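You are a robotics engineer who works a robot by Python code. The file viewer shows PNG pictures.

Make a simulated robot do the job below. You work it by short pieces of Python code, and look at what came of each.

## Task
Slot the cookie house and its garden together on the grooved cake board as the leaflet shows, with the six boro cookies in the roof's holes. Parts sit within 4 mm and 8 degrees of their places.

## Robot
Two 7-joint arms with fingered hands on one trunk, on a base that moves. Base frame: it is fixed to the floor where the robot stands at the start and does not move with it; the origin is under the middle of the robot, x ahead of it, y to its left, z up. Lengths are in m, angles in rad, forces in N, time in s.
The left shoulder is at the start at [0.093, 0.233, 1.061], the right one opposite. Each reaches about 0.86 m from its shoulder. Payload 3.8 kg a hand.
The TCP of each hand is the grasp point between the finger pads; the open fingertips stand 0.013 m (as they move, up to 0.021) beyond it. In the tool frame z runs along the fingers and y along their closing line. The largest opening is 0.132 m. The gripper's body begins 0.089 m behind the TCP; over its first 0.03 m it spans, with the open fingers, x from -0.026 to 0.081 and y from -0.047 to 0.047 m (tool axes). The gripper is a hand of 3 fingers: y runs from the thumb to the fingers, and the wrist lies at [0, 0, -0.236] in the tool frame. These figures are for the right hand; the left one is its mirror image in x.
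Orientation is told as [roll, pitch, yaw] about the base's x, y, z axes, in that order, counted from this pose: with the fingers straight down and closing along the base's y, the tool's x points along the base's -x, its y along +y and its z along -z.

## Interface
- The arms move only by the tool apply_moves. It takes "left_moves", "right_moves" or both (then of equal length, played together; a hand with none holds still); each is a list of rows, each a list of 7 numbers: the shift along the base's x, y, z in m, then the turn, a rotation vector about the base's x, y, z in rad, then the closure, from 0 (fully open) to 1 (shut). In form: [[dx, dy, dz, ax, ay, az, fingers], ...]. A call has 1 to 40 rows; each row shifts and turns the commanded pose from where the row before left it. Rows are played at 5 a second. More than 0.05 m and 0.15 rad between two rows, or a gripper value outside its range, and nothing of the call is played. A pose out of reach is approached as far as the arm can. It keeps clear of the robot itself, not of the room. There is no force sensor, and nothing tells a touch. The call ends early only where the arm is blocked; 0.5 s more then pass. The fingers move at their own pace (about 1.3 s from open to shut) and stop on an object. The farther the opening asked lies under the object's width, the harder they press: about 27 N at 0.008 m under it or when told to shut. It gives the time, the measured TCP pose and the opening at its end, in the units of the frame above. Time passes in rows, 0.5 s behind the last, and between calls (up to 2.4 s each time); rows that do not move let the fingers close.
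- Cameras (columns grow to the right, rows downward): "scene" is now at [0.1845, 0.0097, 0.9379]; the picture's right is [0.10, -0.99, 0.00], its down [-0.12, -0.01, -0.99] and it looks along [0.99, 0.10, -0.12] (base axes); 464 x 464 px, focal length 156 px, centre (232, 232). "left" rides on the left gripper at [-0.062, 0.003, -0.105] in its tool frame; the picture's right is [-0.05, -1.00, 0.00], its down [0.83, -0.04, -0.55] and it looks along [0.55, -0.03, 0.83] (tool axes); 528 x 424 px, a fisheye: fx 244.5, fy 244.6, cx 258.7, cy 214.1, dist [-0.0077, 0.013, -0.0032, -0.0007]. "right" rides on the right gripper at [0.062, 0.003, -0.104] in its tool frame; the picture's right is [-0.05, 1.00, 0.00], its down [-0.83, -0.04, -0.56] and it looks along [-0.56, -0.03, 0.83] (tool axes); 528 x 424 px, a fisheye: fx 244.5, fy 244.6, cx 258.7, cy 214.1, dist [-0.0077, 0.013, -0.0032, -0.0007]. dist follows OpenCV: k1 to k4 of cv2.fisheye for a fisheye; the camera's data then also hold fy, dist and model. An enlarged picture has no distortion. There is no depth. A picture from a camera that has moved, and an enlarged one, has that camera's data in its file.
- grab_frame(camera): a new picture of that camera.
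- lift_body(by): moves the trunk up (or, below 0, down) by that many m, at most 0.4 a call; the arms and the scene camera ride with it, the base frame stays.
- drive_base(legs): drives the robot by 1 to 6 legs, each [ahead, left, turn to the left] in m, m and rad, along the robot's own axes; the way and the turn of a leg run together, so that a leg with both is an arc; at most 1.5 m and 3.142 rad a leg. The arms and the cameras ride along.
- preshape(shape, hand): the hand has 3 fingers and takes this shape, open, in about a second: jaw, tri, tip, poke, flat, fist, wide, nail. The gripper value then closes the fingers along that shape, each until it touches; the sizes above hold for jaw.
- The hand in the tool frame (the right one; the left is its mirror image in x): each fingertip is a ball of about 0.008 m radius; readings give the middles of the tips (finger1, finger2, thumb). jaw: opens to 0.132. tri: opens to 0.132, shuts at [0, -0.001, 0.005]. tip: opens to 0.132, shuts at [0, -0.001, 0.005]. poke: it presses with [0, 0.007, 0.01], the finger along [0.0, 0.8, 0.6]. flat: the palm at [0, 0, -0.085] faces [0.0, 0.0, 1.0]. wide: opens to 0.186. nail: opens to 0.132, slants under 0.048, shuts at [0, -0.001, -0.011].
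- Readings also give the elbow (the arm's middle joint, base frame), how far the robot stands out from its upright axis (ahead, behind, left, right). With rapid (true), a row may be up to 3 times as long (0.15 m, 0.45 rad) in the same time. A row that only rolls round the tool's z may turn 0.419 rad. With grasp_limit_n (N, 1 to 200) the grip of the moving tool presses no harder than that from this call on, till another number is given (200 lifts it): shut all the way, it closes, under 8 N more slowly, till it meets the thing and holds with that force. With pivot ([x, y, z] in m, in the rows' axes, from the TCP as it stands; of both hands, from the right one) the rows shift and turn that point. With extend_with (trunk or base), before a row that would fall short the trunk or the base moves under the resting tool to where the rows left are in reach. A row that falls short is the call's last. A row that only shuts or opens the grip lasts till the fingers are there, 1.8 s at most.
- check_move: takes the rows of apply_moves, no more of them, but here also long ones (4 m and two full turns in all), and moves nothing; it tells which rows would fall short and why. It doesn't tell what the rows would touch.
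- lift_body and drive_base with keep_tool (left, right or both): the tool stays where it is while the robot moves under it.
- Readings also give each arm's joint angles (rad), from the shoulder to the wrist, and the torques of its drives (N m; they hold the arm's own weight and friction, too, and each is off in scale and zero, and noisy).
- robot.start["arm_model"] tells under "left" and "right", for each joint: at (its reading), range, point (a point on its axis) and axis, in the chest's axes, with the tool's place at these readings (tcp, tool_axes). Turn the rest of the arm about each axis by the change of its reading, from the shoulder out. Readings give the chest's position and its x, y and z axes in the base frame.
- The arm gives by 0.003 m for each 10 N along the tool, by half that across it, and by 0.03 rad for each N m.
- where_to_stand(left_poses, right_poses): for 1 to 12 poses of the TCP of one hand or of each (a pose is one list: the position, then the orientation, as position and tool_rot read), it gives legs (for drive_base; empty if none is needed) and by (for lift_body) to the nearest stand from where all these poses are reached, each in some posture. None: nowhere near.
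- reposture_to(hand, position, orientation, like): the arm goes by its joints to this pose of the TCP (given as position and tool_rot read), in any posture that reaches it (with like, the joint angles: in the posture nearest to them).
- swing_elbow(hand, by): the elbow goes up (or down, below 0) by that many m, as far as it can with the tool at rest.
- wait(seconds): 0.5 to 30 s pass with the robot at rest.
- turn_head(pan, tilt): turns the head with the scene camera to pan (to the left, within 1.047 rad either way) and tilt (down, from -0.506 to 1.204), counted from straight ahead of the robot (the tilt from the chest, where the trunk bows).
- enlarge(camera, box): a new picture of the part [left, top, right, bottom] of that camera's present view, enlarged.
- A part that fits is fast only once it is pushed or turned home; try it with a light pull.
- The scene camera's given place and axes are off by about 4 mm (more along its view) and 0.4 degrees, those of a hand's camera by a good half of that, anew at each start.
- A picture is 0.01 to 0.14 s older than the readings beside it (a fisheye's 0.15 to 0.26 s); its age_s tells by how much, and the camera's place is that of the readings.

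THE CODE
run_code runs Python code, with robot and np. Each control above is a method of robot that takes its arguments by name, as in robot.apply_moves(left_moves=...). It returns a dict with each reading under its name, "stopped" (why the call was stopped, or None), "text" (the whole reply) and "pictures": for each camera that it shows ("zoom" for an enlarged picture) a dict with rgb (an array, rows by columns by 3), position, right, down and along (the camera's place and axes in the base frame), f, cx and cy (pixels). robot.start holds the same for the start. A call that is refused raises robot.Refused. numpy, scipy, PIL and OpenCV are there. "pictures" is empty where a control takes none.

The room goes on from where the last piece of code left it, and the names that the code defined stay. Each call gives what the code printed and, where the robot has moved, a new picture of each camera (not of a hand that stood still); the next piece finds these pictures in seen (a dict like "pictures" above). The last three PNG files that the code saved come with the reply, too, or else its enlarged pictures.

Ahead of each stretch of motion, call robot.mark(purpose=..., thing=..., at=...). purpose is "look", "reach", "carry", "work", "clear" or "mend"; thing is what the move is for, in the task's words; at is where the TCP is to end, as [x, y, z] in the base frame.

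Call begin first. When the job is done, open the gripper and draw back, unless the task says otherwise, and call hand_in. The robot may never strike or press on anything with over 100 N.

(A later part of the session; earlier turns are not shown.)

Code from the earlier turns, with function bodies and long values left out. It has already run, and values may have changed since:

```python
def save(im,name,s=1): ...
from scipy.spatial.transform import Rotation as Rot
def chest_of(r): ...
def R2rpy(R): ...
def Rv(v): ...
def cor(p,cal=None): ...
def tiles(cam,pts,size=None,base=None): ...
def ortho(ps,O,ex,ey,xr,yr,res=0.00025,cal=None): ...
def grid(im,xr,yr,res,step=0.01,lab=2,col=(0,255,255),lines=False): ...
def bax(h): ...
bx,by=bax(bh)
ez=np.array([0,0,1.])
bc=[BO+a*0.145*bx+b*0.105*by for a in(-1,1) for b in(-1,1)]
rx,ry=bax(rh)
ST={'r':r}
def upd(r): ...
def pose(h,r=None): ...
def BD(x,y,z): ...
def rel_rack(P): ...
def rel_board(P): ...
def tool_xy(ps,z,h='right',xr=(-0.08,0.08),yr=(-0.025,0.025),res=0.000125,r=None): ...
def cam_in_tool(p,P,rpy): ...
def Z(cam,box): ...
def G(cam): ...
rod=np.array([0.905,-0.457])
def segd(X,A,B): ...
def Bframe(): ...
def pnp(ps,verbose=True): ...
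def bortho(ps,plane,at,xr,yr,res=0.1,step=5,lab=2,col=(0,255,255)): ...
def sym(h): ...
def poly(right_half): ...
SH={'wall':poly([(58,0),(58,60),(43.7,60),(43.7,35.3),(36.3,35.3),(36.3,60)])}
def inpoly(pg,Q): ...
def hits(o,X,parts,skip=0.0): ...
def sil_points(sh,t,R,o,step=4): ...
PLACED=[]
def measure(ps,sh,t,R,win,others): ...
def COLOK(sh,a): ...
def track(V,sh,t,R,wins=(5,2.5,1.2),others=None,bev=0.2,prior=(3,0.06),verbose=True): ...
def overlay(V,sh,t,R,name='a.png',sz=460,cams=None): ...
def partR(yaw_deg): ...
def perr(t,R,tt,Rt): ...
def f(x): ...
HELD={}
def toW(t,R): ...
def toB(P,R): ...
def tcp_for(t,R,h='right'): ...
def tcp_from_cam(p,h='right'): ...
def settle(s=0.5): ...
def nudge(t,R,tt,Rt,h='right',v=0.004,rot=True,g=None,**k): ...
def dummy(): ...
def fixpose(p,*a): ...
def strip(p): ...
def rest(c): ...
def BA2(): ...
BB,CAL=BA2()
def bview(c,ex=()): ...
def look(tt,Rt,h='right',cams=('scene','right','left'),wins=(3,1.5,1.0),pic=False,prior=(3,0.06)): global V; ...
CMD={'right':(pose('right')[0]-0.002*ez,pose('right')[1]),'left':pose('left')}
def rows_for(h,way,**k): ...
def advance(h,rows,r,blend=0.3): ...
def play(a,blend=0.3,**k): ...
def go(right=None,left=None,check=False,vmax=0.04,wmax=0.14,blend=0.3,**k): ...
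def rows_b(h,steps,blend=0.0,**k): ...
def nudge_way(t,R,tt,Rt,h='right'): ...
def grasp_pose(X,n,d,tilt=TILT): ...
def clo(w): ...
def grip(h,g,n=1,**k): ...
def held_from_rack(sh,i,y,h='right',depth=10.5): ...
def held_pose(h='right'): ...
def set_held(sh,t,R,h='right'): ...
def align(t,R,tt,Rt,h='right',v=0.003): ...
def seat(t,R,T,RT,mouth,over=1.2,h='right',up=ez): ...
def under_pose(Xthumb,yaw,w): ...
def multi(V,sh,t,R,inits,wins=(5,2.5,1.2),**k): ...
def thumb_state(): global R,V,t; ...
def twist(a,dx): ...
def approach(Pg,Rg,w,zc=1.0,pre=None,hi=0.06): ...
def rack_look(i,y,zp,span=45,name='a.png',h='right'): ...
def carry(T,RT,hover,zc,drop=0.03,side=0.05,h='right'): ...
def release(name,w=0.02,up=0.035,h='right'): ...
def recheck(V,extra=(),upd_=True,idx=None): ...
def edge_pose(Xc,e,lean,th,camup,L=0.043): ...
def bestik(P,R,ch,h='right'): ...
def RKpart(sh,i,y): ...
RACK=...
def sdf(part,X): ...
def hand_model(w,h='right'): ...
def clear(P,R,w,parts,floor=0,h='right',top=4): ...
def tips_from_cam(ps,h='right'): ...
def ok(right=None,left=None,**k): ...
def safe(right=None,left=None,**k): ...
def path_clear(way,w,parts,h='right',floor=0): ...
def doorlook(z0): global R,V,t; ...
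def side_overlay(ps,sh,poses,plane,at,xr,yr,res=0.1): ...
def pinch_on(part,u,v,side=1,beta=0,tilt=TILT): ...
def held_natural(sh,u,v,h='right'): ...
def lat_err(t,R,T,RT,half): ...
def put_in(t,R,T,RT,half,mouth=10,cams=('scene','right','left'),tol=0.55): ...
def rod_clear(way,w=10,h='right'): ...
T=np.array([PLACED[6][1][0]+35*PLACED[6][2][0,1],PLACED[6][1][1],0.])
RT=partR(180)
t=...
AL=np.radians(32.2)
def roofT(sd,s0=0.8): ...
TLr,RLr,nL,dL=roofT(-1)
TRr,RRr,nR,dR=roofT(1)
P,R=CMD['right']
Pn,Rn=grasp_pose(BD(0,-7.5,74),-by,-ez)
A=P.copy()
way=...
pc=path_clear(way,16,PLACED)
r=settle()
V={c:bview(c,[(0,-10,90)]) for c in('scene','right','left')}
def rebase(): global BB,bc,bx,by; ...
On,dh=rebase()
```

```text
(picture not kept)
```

```python
RACKW={k:(v[0],)+toW(v[1],v[2]) for k,v in RACK.items()}
BB=np.r_[On[:2],BB[2],BB[3]+dh[2]]; bx,by=bax(BB[3]); RACK={k:(v[0],)+toB(v[1],v[2]) for k,v in RACKW.items()}
r=rows_b('right',[(0,3,0),(0,1,10),(0,0,20)],blend=0.3)
Pg,Rg=pinch_on(RACK['roof2'],-6,77)
P,R=CMD['right']
robot.mark(purpose='reach',thing='left roof of the cookie house',at=list(Pg))
A=P+0.04*bx; A[2]=1.008; Bp=Pg-0.05*rx+0.01*ry; Bp[2]=1.01; C=Pg+0.045*ez
way=[(A,None,clo(0.018),0.03),(Bp,Rg,None,0.045),(C,None,None,0.03),(Pg+0.024*ez,None,None,0.012)]
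pc=path_clear(way,17,PLACED+list(RACK.values())); print(pc); assert pc[0][1]>2.5
r=safe(way); r=settle(); ps=rack_look(1,79.5,77,span=70); print([np.round(rel_rack(x),1) for x in tips_from_cam(ps)])
```

```text
right meas-cmd [-2.  -1.8  0.2] [-2. -1.  1.] w 0.0157 q [ 1.92  0.67 -1.6   1.61  1.94 -1.36 -2.02] 
[('roof10:td', 10.0), ('roof9:f2d', 15.2), ('gable3:td', 18.5), ('gable3:f2d', 22.4)]
19 every row is in reach
right meas-cmd [-0.2  0.1  1.1] [ 0. -0.  2.] w 0.0179 q [ 1.88  1.78 -1.85  2.3   1.78 -1.21 -0.74] 
tcp cam [55.5 72.8 96.9] read [55.4 73.7 96.5] want [55.5 73.5 71.1]
[array([37.9, 60.8, 93.2]), array([37.9, 84.8, 93.3]), array([73. , 72.8, 91.5])]
at 259 s; pictures: scene, right, a.png
```

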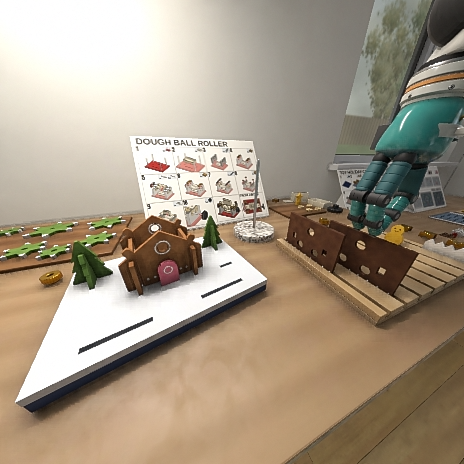

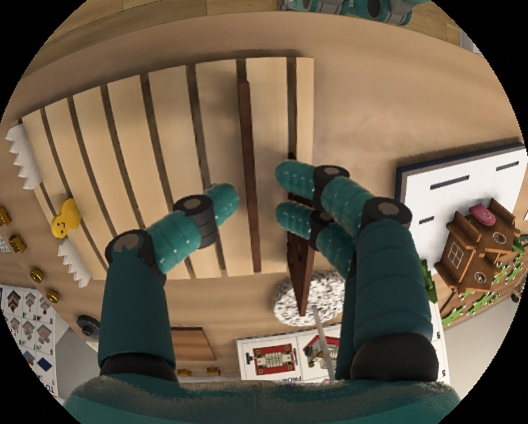

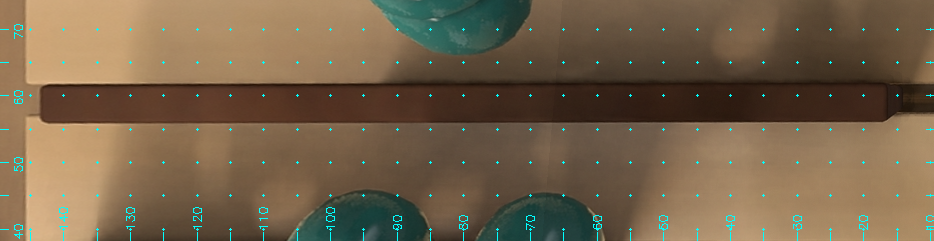

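```python
import inspect
P0,R0=CMD['right']
Pt=P0+0.0018*rx+0.001*ry-0.0254*ez
print(np.round(rel_rack(Pt),1), np.round(rel_rack(Pg),1))
robot.mark(purpose='reach',thing='roof',at=list(Pt))
safe(right=[(P0+0.0018*rx+0.001*ry-0.006*ez,None,None,0.008),(Pt,None,None,0.01)],blend=0)
r=grip('right',1.0,grasp_limit_n=200); r=settle()
print(r['right_width'], np.round(rel_rack(pose('right')[0]),1))
```

```text
[57.2 74.5 70. ] [55.5 73.5 71.1]
3 every row is in reach
right meas-cmd [ 0.9 -0.6  2.3] [ 78.   8. 166.] w 0.0179 q [ 1.81  1.73 -1.89  2.27  1.72 -1.13 -0.74] 
right meas-cmd [0.2 1.8 0.3] [ 80.   9. 166.] w 0.0021 q [ 1.81  1.74 -1.89  2.27  1.72 -1.13 -0.74] 
0.0021 [55.4 75.1 70.3]
at 262 s; pictures: scene, right
```

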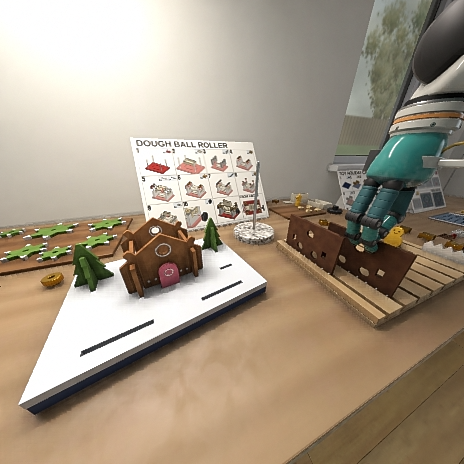

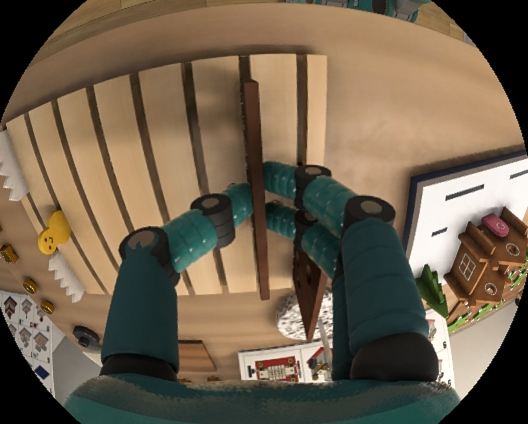

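```python
z=robot.enlarge(camera='scene',box=[300,195,430,325])
held_natural('roof',-6,77)
RACKroof2=RACK.pop('roof2')
t,R=held_pose(); print(t,R); print(RACKroof2)
TLr,RLr,nL,dL=roofT(-1); TRr,RRr,nR,dR=roofT(1); TLr=TLr+[0.8,0,0]; TRr=TRr+[0.8,0,0]
print(TLr,RLr,nL)
Pe,Re=tcp_for(TLr+16*nL,RLr); print(Pe,np.round(Re,3),R2rpy(Re))
for p in PLACED: print(p[0],np.round(p[1],1))
```

```text
[ 295.9276 -156.3918  -16.9781] [[ 0.1805 -0.      0.9836]
 [ 0.9836  0.     -0.1805]
 [ 0.      1.      0.    ]]
('roof', array([ 294.0319, -157.0154,  -15.9144]), array([[ 0.1808,  0.    ,  0.9835],
       [ 0.9835,  0.    , -0.1808],
       [ 0.    ,  1.    ,  0.    ]]))
[-74.9713  30.1     41.8685] [[ 0.      0.8462  0.5329]
 [ 1.     -0.      0.    ]
 [ 0.      0.5329 -0.8462]] [-0.5329  0.      0.8462]
[ 0.7532 -0.2221  0.9843] [[-0.941 -0.157 -0.3  ]
 [-0.339  0.436  0.834]
 [ 0.     0.886 -0.464]] [1.0027 0.1389 0.2577]
wall [ 42.9  30.  -10.2]
wall [-42.9  30.7  -9.9]
gable [ 0.4 70.5  0.9]
gable [  0.7 -10.3   0.5]
door [  0. -23. -10.]
treeL [-106.7   49.6  -10.4]
treeL [107.6  50.  -10.1]
treeU [-106.5   50.3   -0.1]
treeU [107.4  49.3   0.5]
at 262 s; pictures: 3617_zoom.png
```

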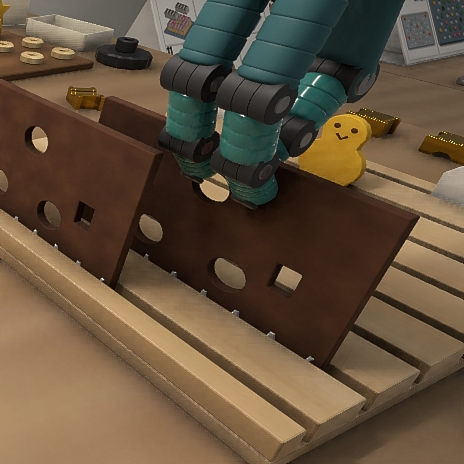

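```python
def part_pts(sh):
    S=np.array(SH[sh],float); pts=[]
    for a,b in zip(S,np.roll(S,-1,0)):
        n=max(1,int(np.linalg.norm(b-a)/4))
        for k in range(n): pts.append(a+(b-a)*k/n)
    pts=np.array(pts)
    if sh=='roof':
        g=np.array([[u,v] for u in np.arange(-60,61,8) for v in np.arange(4,86,8)]); pts=np.vstack([pts,g])
    return np.vstack([np.c_[pts,np.full(len(pts),w)] for w in (-3,3)])
def held_clear(way,parts,h='right',**k):
    P,R=CMD[h]; sh,a,A=HELD[h]; X=part_pts(sh); out=[]
    for rw in rows_for(h,way,**k):
        P=P+np.array(rw[:3]); R=Rv(np.array(rw[3:6]))@R
        t_,R_=toB(P+R@a,R@A); W=X@R_.T+t_
        d=[(round(float(sdf(p,W).min()),1),p[0]) for p in parts]
        Ww=np.array([toW(w_,np.eye(3))[0] for w_ in W[::6]])
        out.append((min(d),round(1000*np.hypot(np.linalg.norm(Ww[:,:2]-rod,axis=1),np.maximum(Ww[:,2]-1.07,0)).min())))
    return out
P0,R0=CMD['right']
Ph,Rh=tcp_for(TLr+22*nL,RLr)
from scipy.spatial.transform import Rotation as Rot
def slerp(Ra,Rb,s): return Rv(s*Rot.from_matrix(Rb@Ra.T).as_rotvec())@Ra
way=[(P0+0.014*ez,None,None,0.007),(P0+0.05*ez,None,None,0.02),(P0+0.085*ez+0.02*bx*-1,slerp(R0,Rh,0.2),None,0.03),
     (Ph+0.09*bx+0.05*ez,slerp(R0,Rh,0.85),None,0.04),(Ph+0.01*ez-0.003*bx,Rh,None,0.025),(Ph,Rh,None,0.008)]
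parts=PLACED+[RACK['roof1']]
print(ok(right=way)); print(path_clear(way,6,parts)); print(rod_clear(way)); print(held_clear(way,parts))
```

```text
20 every row is in reach
True
[('roof9:f2d', 9.0), ('gable3:tm', 22.4), ('wall0:tp', 22.7), ('gable3:td', 27.9)]
48
[((34.7, 'roof'), 186), ((34.7, 'roof'), 186), ((34.7, 'roof'), 186), ((34.7, 'roof'), 186), ((15.6, 'roof'), 182), ((-1.5, 'roof'), 179), ((28.8, 'roof'), 153), ((65.0, 'roof'), 131), ((72.1, 'treeU'), 118), ((33.8, 'treeU'), 119), ((24.5, 'treeU'), 132), ((21.1, 'gable'), 151), ((16.8, 'gable'), 178), ((8.2, 'gable'), 196), ((14.1, 'gable'), 215), ((10.1, 'gable'), 234), ((16.4, 'gable'), 253), ((14.0, 'treeU'), 272), ((13.3, 'treeU'), 271), ((11.7, 'gable'), 269)]
at 262 s; pictures: scene
```

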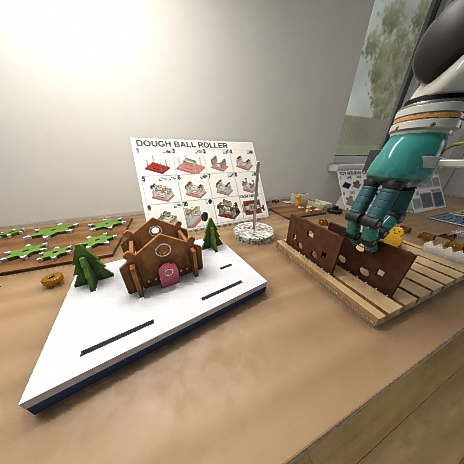

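```python
Ph,Rh=tcp_for(TLr+19*nL,RLr)
way=[(P0+0.014*ez,None,None,0.007),(P0+0.05*ez,None,None,0.02),(P0+0.088*ez,None,None,0.025),(P0+0.105*ez-0.04*bx,slerp(R0,Rh,0.2),None,0.035),
     (Ph+0.10*bx+0.075*ez,slerp(R0,Rh,0.8),None,0.04),(Ph+0.025*ez+0.005*bx,Rh,None,0.03),(Ph,Rh,None,0.01)]
print(ok(right=way)); print(path_clear(way,6,parts)); print(rod_clear(way)); hc=held_clear(way,parts); print(hc)
if min(x[0][0] for x in hc)>7.5:
    robot.mark(purpose='carry',thing='roof',at=list(tcp_for(TLr,RLr)[0]))
    safe(right=way); settle()
    t,R=look(TLr,RLr,pic=True)
```

```text
22 every row is in reach
True
[('roof9:f2d', 9.0), ('wall0:tp', 20.1), ('gable3:tp', 22.1), ('gable3:tm', 23.0)]
46
[((34.7, 'roof'), 186), ((34.7, 'roof'), 186), ((34.7, 'roof'), 186), ((34.7, 'roof'), 186), ((34.7, 'roof'), 186), ((34.7, 'roof'), 186), ((10.7, 'roof'), 180), ((20.4, 'roof'), 179), ((49.1, 'roof'), 155), ((82.0, 'roof'), 134), ((75.0, 'treeU'), 122), ((44.5, 'treeU'), 120), ((36.9, 'treeU'), 129), ((43.3, 'gable'), 144), ((41.0, 'gable'), 166), ((21.7, 'gable'), 190), ((23.9, 'gable'), 214), ((20.7, 'gable'), 238), ((27.3, 'gable'), 262), ((21.1, 'gable'), 264), ((14.9, 'gable'), 266), ((8.7, 'gable'), 267)]
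22 every row is in reach
right meas-cmd [0.7 0.7 2.1] [ 118. -104.   86.] w 0.0014 q [ 1.3   0.95 -1.23  1.61  2.46 -0.83 -1.29] 
scene n 78 inl 77 mad 0.15 | right n 91 inl 77 mad 0.1 | left n 78 inl 28 mad 0.82 | sd [0.03 0.03 0.03 0.03 0.03 0.04]
pos [-83.    29.96  57.32] err [-8.03 -0.14 15.45] rot err deg [ 0.18 -1.71  0.24]
in hand [ -5.5  -10.5   79.24] up [-0.003  0.121 -0.993] u [-1.   -0.02  0.  ]
at 268 s; pictures: scene, right, a.png
```

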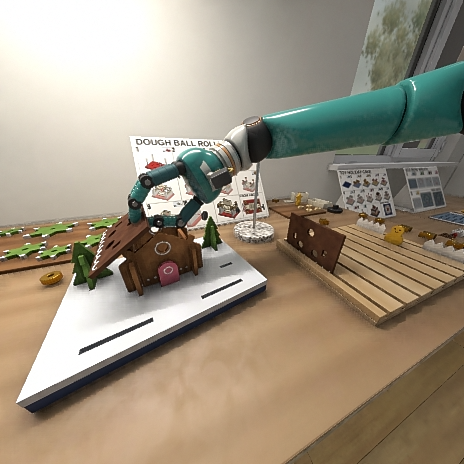

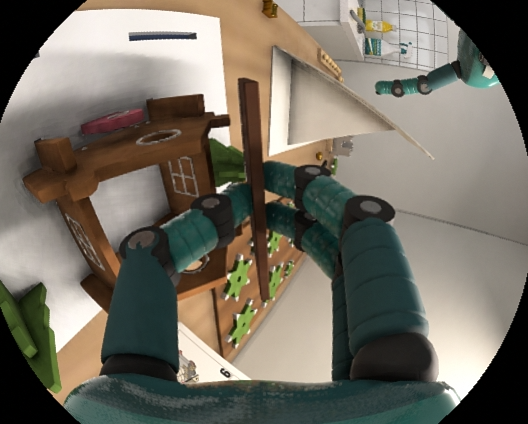

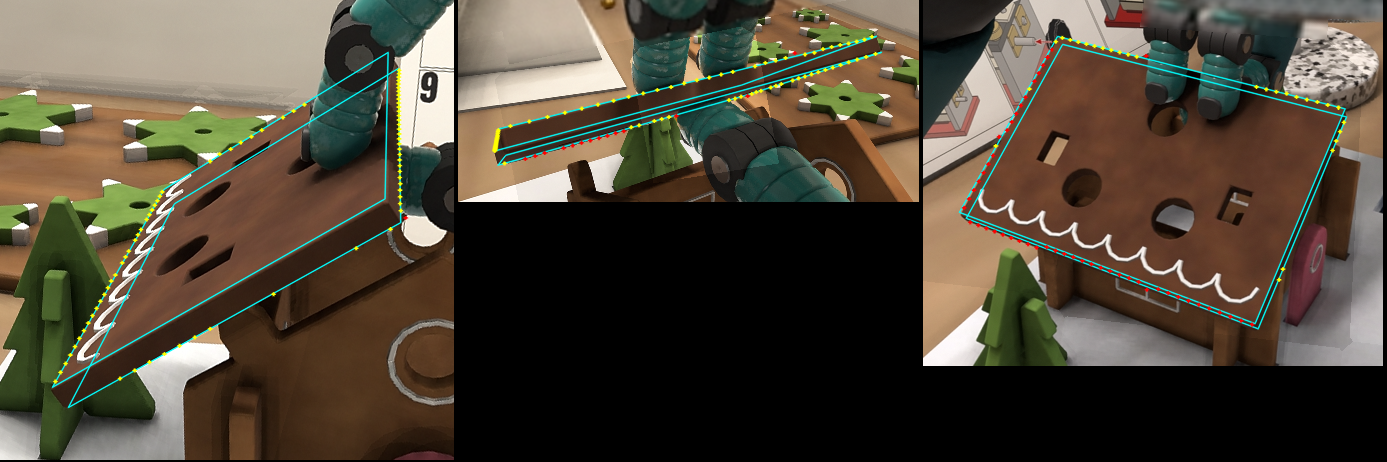

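```python
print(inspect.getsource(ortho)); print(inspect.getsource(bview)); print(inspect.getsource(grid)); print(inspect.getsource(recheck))
def portho(ps,t,R,w,ur,vr,res=0.15,step=10):
    Pp,Rp=toW(t+R[:,2]*w,R)
    ur=(ur[0]/1000,ur[1]/1000); vr=(vr[0]/1000,vr[1]/1000)
    return grid(ortho(ps,Pp,Rp[:,0],Rp[:,1],ur,vr,res/1000),ur,vr,res/1000,step=step/1000,lab=1,col=(0,255,255))
print(type(V['left']), V['left'].keys() if isinstance(V['left'],dict) else len(V['left']))
```

```text
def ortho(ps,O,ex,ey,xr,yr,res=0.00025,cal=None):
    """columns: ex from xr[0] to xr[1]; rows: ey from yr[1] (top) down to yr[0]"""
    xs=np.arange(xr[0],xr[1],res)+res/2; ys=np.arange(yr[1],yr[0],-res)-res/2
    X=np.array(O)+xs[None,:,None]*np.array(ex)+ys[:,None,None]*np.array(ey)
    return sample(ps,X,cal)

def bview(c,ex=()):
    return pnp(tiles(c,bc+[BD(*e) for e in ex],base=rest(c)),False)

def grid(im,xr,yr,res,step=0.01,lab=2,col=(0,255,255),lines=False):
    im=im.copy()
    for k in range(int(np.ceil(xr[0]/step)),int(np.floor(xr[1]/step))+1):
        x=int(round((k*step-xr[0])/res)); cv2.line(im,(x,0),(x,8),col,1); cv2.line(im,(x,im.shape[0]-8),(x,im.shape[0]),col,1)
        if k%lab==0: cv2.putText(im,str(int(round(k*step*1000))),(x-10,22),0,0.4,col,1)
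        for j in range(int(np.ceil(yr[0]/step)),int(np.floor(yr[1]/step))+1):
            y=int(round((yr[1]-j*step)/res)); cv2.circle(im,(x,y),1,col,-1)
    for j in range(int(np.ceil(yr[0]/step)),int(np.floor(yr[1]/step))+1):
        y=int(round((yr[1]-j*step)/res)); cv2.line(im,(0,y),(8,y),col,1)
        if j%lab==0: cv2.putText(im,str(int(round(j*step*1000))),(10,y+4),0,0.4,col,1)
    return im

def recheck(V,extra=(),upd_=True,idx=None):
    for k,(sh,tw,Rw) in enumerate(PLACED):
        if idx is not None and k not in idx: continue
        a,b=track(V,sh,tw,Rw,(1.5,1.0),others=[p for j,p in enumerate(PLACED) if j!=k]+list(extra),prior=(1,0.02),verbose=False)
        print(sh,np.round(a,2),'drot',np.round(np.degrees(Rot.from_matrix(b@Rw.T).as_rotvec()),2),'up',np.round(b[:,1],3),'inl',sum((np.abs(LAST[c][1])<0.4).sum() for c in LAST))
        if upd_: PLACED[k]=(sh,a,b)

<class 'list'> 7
at 268 s; pictures: none, as the robot has not moved
```

```python
print(R[:,2],nL)
a=portho(V['left'],t,R,-3,(-72,72),(-6,94),0.18)
b=bortho(V['scene'],'y',-13.3,(-90,20),(30,120),0.16)
H=max(a.shape[0],b.shape[0]); f=lambda im: np.pad(im,((0,H-im.shape[0]),(0,6),(0,0)))
save(np.hstack([f(a),f(b)]))
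```

```text
[ 0.5579  0.005  -0.8299] [-0.5329  0.      0.8462]
Traceback (most recent call last):
  File "code136", line 6, in <module>
    save(np.hstack([f(a),f(b)]))
    ~~~~^^^^^^^^^^^^^^^^^^^^^^^^
TypeError: save() missing 1 required positional argument: 'name'
at 268 s; pictures: none, as the robot has not moved
```

```python
save(np.hstack([f(a),f(b)]),'a.png')
```

```text
at 268 s; pictures: a.png
```

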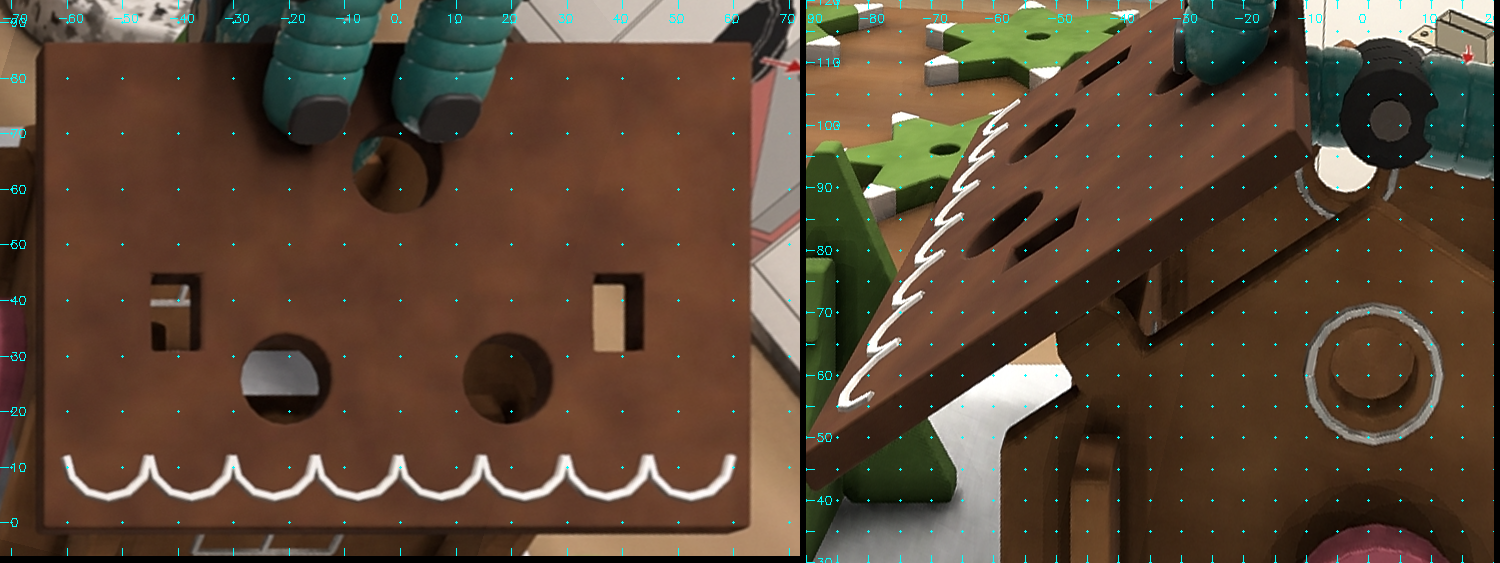

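```python
print(np.round(np.array(SH['gable']),1).tolist())
recheck(V,[('roof',t,R)],idx=[2,3],upd_=False)
for k in (2,3): print(np.round(PLACED[k][1],2),np.round(PLACED[k][2],3).tolist())
print(np.round(rel_board(V['scene'][0]['position']),0))
a=bortho(V['scene'],'y',-13.3,(-60,60),(45,100),0.085,step=5)
save(a,'a.png')
```

```text
[[39.2, 0.0], [39.2, 26.3], [46.8, 26.3], [46.8, 0.0], [59.9, 0.0], [59.9, 47.6], [46.8, 55.9], [52.0, 64.3], [42.1, 70.6], [36.8, 62.2], [0.0, 85.4], [-36.8, 62.2], [-42.1, 70.6], [-52.0, 64.3], [-46.8, 55.9], [-59.9, 47.6], [-59.9, 0.0], [-46.8, 0.0], [-46.8, 26.3], [-39.2, 26.3], [-39.2, 0.0]]
gable [ 0.15 70.31  1.15] drot [0.25 0.27 0.38] up [-0.001 -0.003  1.   ] inl 31
gable [  0.83 -10.29   0.52] drot [ 0.04 -0.19 -0.18] up [-0.002  0.005  1.   ] inl 111
[ 0.43 70.46  0.86] [[-1.0, -0.006, 0.009], [0.009, 0.001, 1.0], [-0.006, 1.0, -0.001]]
[  0.71 -10.26   0.46] [[-1.0, 0.001, -0.001], [-0.001, 0.006, 1.0], [0.001, 1.0, -0.006]]
[ -18. -242.  187.]
at 268 s; pictures: a.png
```

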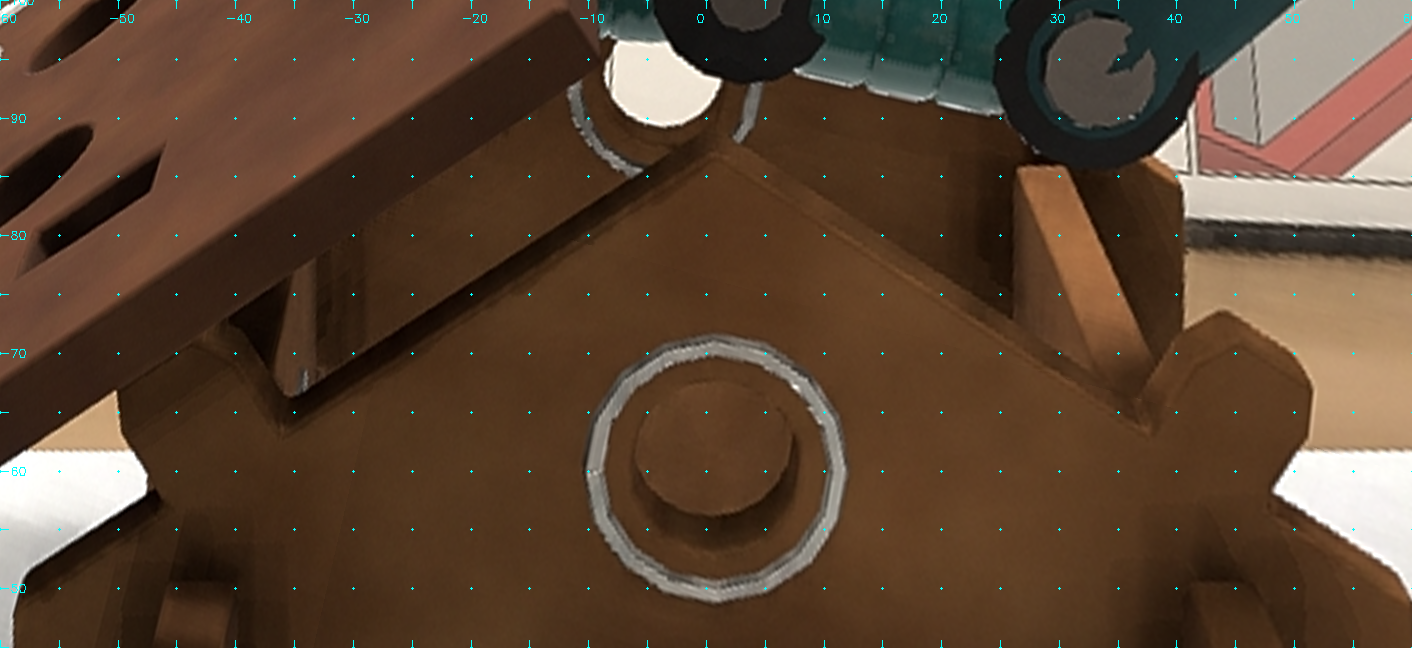

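```python
for ang in (0,-0.8,-1.7):
    Rr=Rv(np.radians(ang)*np.array([0,1.,0]))@RLr; piv=TLr+38*RLr[:,1]; tt=piv+Rr@RLr.T@(TLr-piv)
    Ps,Rs=nudge_way(t,R,tt,Rr)
    for w in (6,12,16,20): print(ang,w,clear(Ps,Rs,w,PLACED,top=3))
```

```text
0 6 [('wall0:tp', 1.2), ('gable3:f1d', 16.6), ('treeU8:body', 19.0)]
0 12 [('wall0:tp', -0.0), ('gable3:f1d', 18.6), ('treeU8:body', 19.0)]
0 16 [('wall0:tp', -0.8), ('treeU8:body', 19.0), ('gable3:f1d', 20.0)]
0 20 [('wall0:tp', -1.5), ('treeU8:body', 19.0), ('gable3:tp', 21.1)]
-0.8 6 [('wall0:tp', 2.4), ('gable3:f1d', 17.0), ('treeU8:body', 20.9)]
-0.8 12 [('wall0:tp', 1.2), ('gable3:f1d', 19.0), ('treeU8:body', 20.9)]
-0.8 16 [('wall0:tp', 0.5), ('gable3:f1d', 20.4), ('treeU8:body', 20.9)]
-0.8 20 [('wall0:tp', -0.3), ('treeU8:body', 20.9), ('gable3:tp', 21.1)]
-1.7 6 [('wall0:tp', 3.8), ('gable3:f1d', 17.4), ('treeU8:body', 23.0)]
-1.7 12 [('wall0:tp', 2.6), ('gable3:f1d', 19.4), ('treeU8:body', 23.0)]
-1.7 16 [('wall0:tp', 1.8), ('gable3:f1d', 20.9), ('treeU8:body', 23.0)]
-1.7 20 [('wall0:tp', 1.1), ('gable3:tp', 21.1), ('treeU8:body', 23.0)]
at 268 s; pictures: none, as the robot has not moved
```

```python
Rr=Rv(np.radians(-0.6)*np.array([0,1.,0]))@RLr; piv=TLr+16*RLr[:,1]; Tr=piv+Rr@RLr.T@(TLr-piv)
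def roof_err(t,R,T,RT):
    for u in (-40,40):
        e=(t+R@[u,38,0])-(T+RT@[u,38,0]); print('slot',u,'err (u,v,n)',np.round([e@RT[:,0],e@RT[:,1],e@RT[:,2]*np.sign(RT[2,2])],2))
roof_err(t,R,TLr,RLr)
align(t,R,Tr+11.3*nL,Rr,v=0.004)
t,R=look(TLr,RLr,pic=True); roof_err(t,R,TLr,RLr)
```

```text
slot -40 err (u,v,n) [-0.07  1.5  18.29]
slot 40 err (u,v,n) [-0.07  1.35 18.68]
right meas-cmd [-1.1  1.1  1.9] [108. -90.  67.] w 0.0014 q [ 1.25  0.94 -1.21  1.6   2.48 -0.83 -1.32] 
scene n 80 inl 79 mad 0.07 | right n 88 inl 71 mad 0.15 | left n 77 inl 24 mad 0.85 | sd [0.02 0.03 0.03 0.03 0.03 0.03]
pos [-81.37  30.36  51.79] err [-6.4   0.26  9.93] rot err deg [-0.03 -0.28 -0.18]
in hand [-5.77 -9.84 79.44] up [-0.     0.115 -0.993] u [-1.    -0.022 -0.002]
slot -40 err (u,v,n) [ 0.17 -0.22 12.08]
slot 40 err (u,v,n) [ 0.17 -0.03 11.91]
at 269 s; pictures: scene, right, a.png
```

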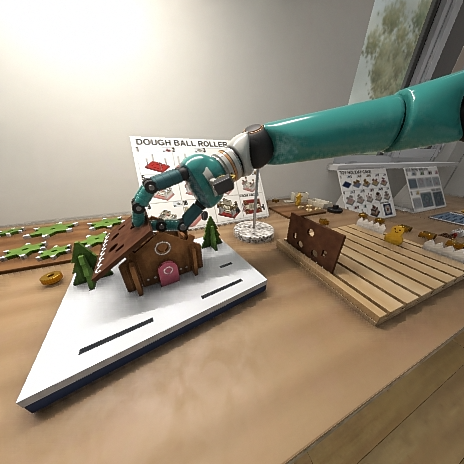

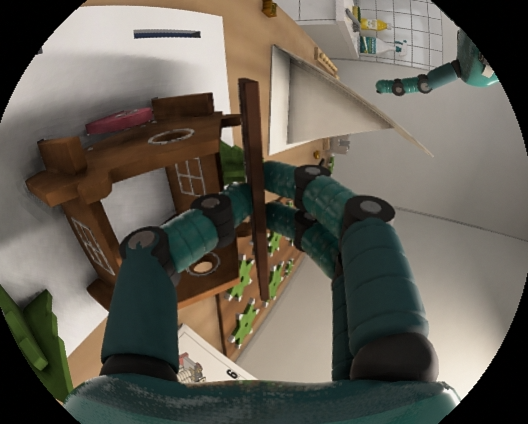

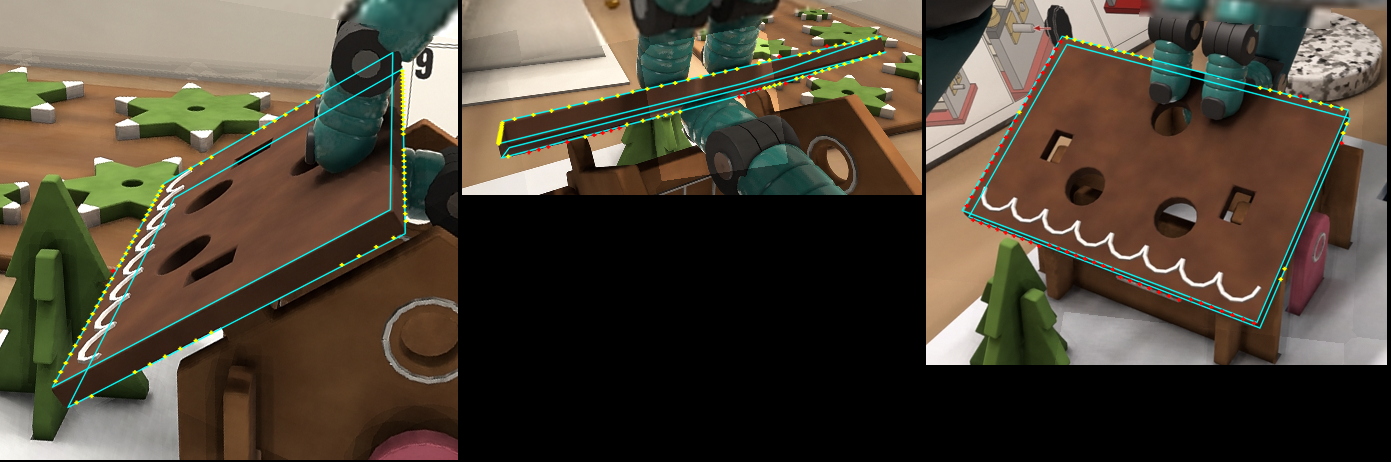

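```python
P0,R0=CMD['right']; O,M=Bframe(); nW=M@nL
go(right=[(P0-0.005*nW,None,None,0.0025),(P0-0.0113*nW,None,None,0.003)],blend=0); settle()
t,R=look(TLr,RLr,pic=True); roof_err(t,R,TLr,RLr)
```

```text
right meas-cmd [ 0.1  0.  -0.3] [1096.  194.  306.] w 0.0014 q [ 1.23  0.94 -1.2   1.58  2.47 -0.84 -1.35] 
scene n 63 inl 58 mad 0.12 | right n 63 inl 56 mad 0.1 | left n 81 inl 33 mad 0.68 | sd [0.03 0.03 0.03 0.04 0.03 0.04]
pos [-75.35  30.53  42.62] err [-0.38  0.43  0.75] rot err deg [-0.04 -0.21 -0.27]
in hand [-5.95 -9.49 79.27] up [ 0.001  0.114 -0.993] u [-1.    -0.022 -0.004]
slot -40 err (u,v,n) [ 0.29 -0.07  1.11]
slot 40 err (u,v,n) [0.29 0.23 0.85]
at 271 s; pictures: scene, right, a.png
```

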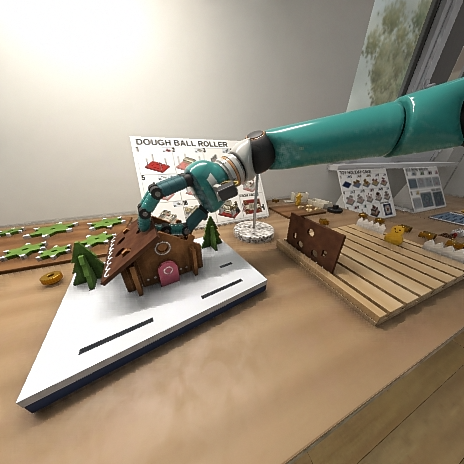

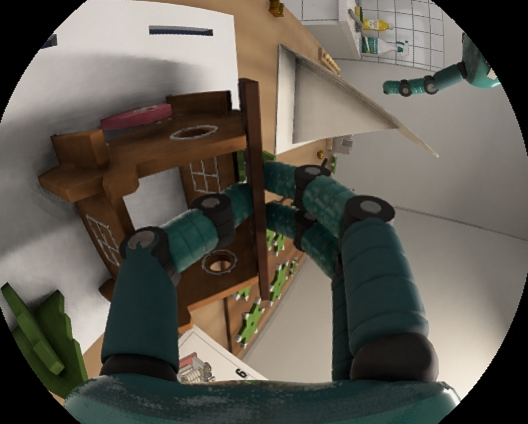

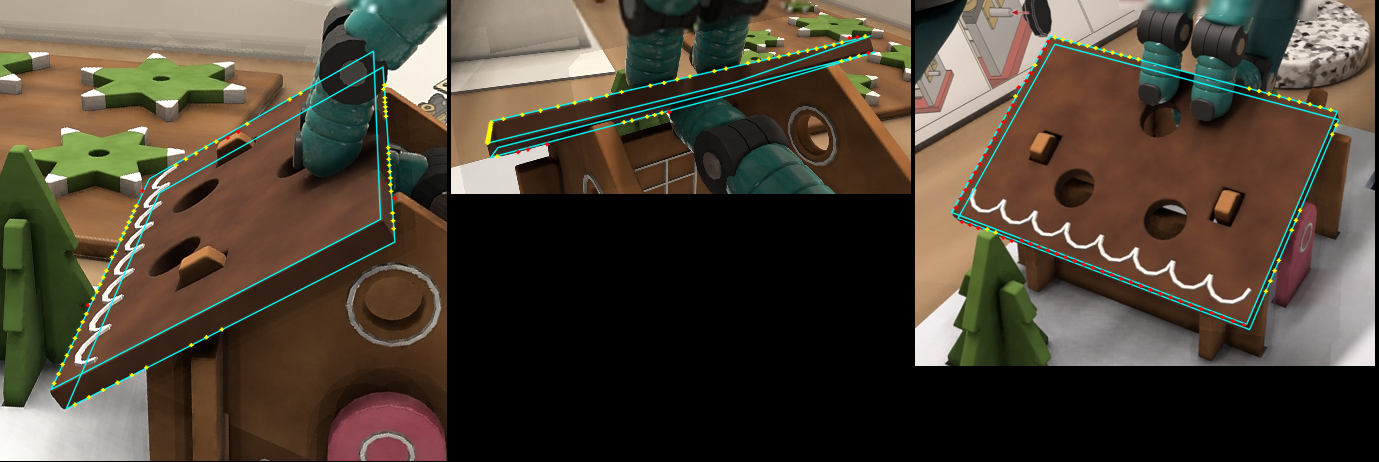

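```python
P0,R0=CMD['right']; vW=M@RLr[:,1]
robot.mark(purpose='clear',thing='roof',at=list(P0+0.03*vW+0.04*ez))
r=grip('right',clo(0.014)); r=settle(); print(r['right_width'])
t,R=look(TLr,RLr,pic=True); roof_err(t,R,TLr,RLr)
for d in (0,10,20,30):
    print(d,clear(P0+d/1000*vW,R0,14,PLACED+[('roof',t,R)],top=4))
```

```text
right meas-cmd [-0.1  0.2 -0.1] [1097.  195.  304.] w 0.0146 q [ 1.23  0.94 -1.2   1.58  2.48 -0.84 -1.35] 
0.0147
scene n 70 inl 69 mad 0.11 | right n 67 inl 57 mad 0.12 | left n 81 inl 30 mad 0.67 | sd [0.03 0.03 0.03 0.04 0.03 0.04]
pos [-75.7   30.21  41.38] err [-0.73  0.11 -0.49] rot err deg [-0.15 -0.55 -0.09]
in hand [ -5.61 -10.45  80.12] up [-0.003  0.12  -0.993] u [-1.    -0.023  0.   ]
slot -40 err (u,v,n) [ 0.12 -0.87  0.46]
slot 40 err (u,v,n) [ 0.12 -0.88  0.21]
0 [('wall0:tp', 0.7), ('roof9:td', 2.9), ('gable3:f1d', 19.8), ('treeU8:body', 20.6)]
10 [('roof9:td', 3.0), ('wall0:tm', 8.1), ('gable3:f1d', 19.7), ('treeU8:body', 25.3)]
20 [('roof9:td', 5.8), ('wall0:tm', 15.1), ('gable3:f1d', 21.2), ('treeU8:tp', 24.8)]
30 [('roof9:td', 13.3), ('wall0:tm', 22.1), ('treeU8:tp', 23.3), ('gable3:td', 24.6)]
at 272 s; pictures: scene, right, a.png
```

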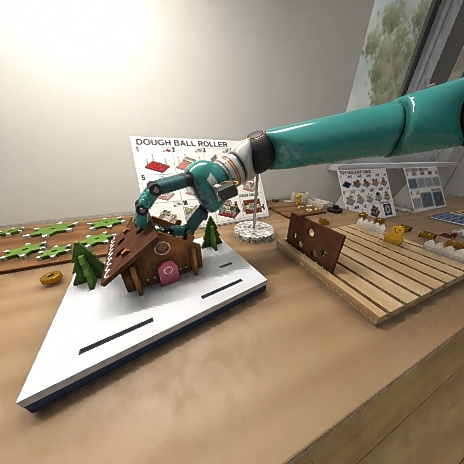

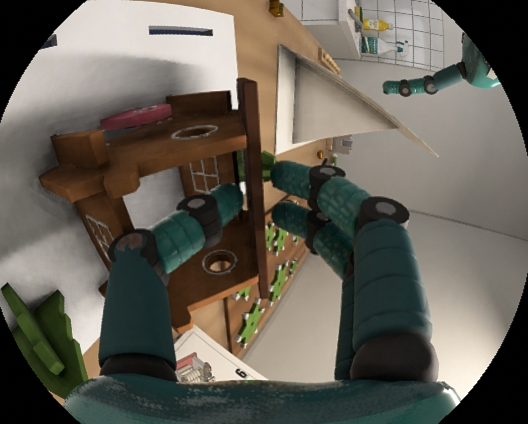

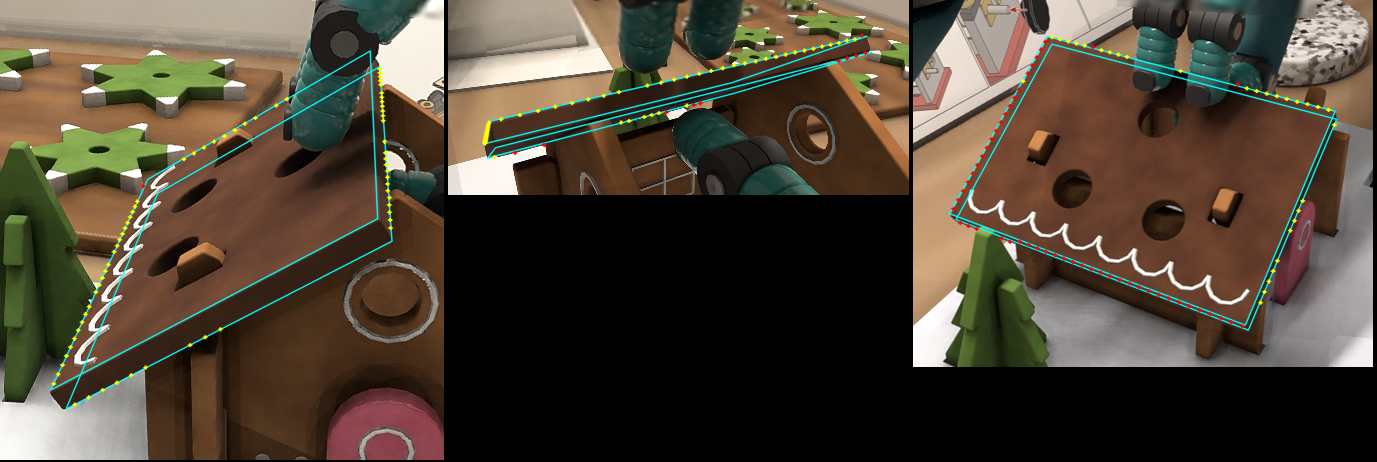

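```python
PLACED.append(('roof',t,R)); HELD.pop('right')
print(ST.keys()); print(robot.start['arm_model']['right'])
```

```text
dict_keys(['r'])
{'at': [0.54437, 2.29755, 0.54262, 2.00626, 2.42496, -1.67709, -0.74019], 'range': [[-1.15192, 2.96706], [-0.40143, 2.56563], [-2.56563, 2.56563], [0.03491, 2.51327], [-2.86234, 2.86234], [-2.00713, 2.00713], [-3.00197, 3.00197]], 'point': [[0.02, -0.1739, 0.0], [0.0306, -0.242, 0.0028], [0.0098, -0.316, 0.0616], [-0.0241, -0.4753, 0.2206], [0.0271, -0.4202, 0.2861], [0.1352, -0.2715, 0.3709], [0.1619, -0.2715, 0.3229]], 'axis': [[0.0, -0.9553, 0.2955], [-0.8554, -0.153, -0.4948], [-0.2144, -0.765, 0.6073], [-0.8455, 0.4567, 0.2768], [0.5339, 0.7344, 0.4191], [0.6453, -0.6741, 0.3593], [0.4866, 0.0002, -0.8736]], 'slides': [False, False, False, False, False, False, False], 'tcp': [0.2502, -0.2715, 0.1645], 'tool_axes': [[-0.8736, -0.0003, -0.4866], [-0.0004, 1.0, 0.0], [0.4866, 0.0002, -0.8736]]}
at 272 s; pictures: none, as the robot has not moved
```

```python
r=ST['r']; print([k for k in r.keys()]); q0=np.array(r['right_joint angles']); print(r['chest position'], r['right_elbow'] if 'right_elbow' in r else '')
print(RACK['roof1'])
cands={}
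for b in (-90,-80,-70):
    Pg1,Rg1=pinch_on(RACK['roof1'],-54,62,side=-1,beta=np.radians(b))
    Pp1,Rp1=pinch_on(('roof',TRr,RRr),-54,62,side=-1,beta=np.radians(b))
    cands[b]=(Pg1,Rg1,Pp1,Rp1)
    print(b,'pick',np.round(Pg1,3),np.round(Rg1,2).tolist(),'wrist',np.round(Pg1-0.236*Rg1[:,2],3))
    print('  place',np.round(Pp1,3),np.round(Rp1,2).tolist(),'wrist',np.round(Pp1-0.236*Rp1[:,2],3))
    print('  clear pick',clear(Pg1,Rg1,18,[RACK['roof1']]+PLACED,floor=-6,top=3))
    print('  clear place',clear(Pp1,Rp1,14,PLACED,top=3))
    w=robot.where_to_stand(right_poses=[[*map(float,Pg1),*map(float,R2rpy(Rg1))],[*map(float,Pp1),*map(float,R2rpy(Rp1))]]); print('  ',w['text'][:300])
```

```text
['stopped', 'text', 'time_s', 'left_position', 'left_tool_rot', 'left_width', 'left_shape', 'left_fingertips', 'left_joint angles', 'left_joint torques', 'left_elbow', 'right_position', 'right_tool_rot', 'right_width', 'right_shape', 'right_fingertips', 'right_joint angles', 'right_joint torques', 'right_elbow', 'trunk travel left (down, up)', 'robot x, y, heading', 'stands out', 'chest position', 'chest axes', 'head pan, tilt', 'pictures']
[0.2898, -0.3157, 1.1823] [0.6684, -0.6742, 1.1279]
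('roof', array([268.3312, -81.1176, -15.9144]), array([[ 0.1808,  0.    ,  0.9835],
       [ 0.9835,  0.    , -0.1808],
       [ 0.    ,  1.    ,  0.    ]]))
-90 pick [ 0.693 -0.535  0.931] [[0.0, 0.08, 1.0], [0.0, -1.0, 0.08], [1.0, 0.0, -0.0]] wrist [ 0.458 -0.555  0.931]
  place [ 0.717 -0.277  0.961] [[-0.29, 0.1, 0.95], [0.8, -0.53, 0.3], [0.53, 0.84, 0.07]] wrist [ 0.493 -0.347  0.945]
  clear pick [('floor:wrist', 4.1), ('roof0:td', 4.9), ('wall1:tp', 198.1)]
  clear place [('gable3:td', 1.4), ('door4:tm', 10.2), ('floor:wrist', 11.6)]
   legs: []
by: 0.0
-80 pick [ 0.693 -0.535  0.932] [[0.17, 0.09, 0.98], [0.03, -1.0, 0.08], [0.98, 0.01, -0.17]] wrist [ 0.462 -0.554  0.973]
  place [ 0.717 -0.276  0.961] [[-0.12, 0.1, 0.99], [0.84, -0.52, 0.15], [0.52, 0.85, -0.02]] wrist [ 0.484 -0.313  0.967]
  clear pick [('roof0:td', 4.9), ('floor:f2d', 32.4), ('wall1:tp', 197.8)]
  clear place [('gable3:td', 1.4), ('door4:td', 10.6), ('roof9:f1d', 17.7)]
   legs: []
by: 0.0
-70 pick [ 0.693 -0.535  0.932] [[0.34, 0.09, 0.94], [0.06, -1.0, 0.07], [0.94, 0.03, -0.34]] wrist [ 0.472 -0.552  1.013]
  place [ 0.717 -0.276  0.961] [[0.05, 0.1, 0.99], [0.86, -0.5, 0.01], [0.5, 0.86, -0.11]] wrist [ 0.483 -0.277  0.988]
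  clear pick [('roof0:td', 4.9), ('floor:f2d', 33.0), ('gable4:tp', 197.0)]
  clear place [('gable3:td', 1.5), ('door4:tm', 10.8), ('wall0:td', 17.9)]
   legs: []
by: 0.0
at 272 s; pictures: scene
```

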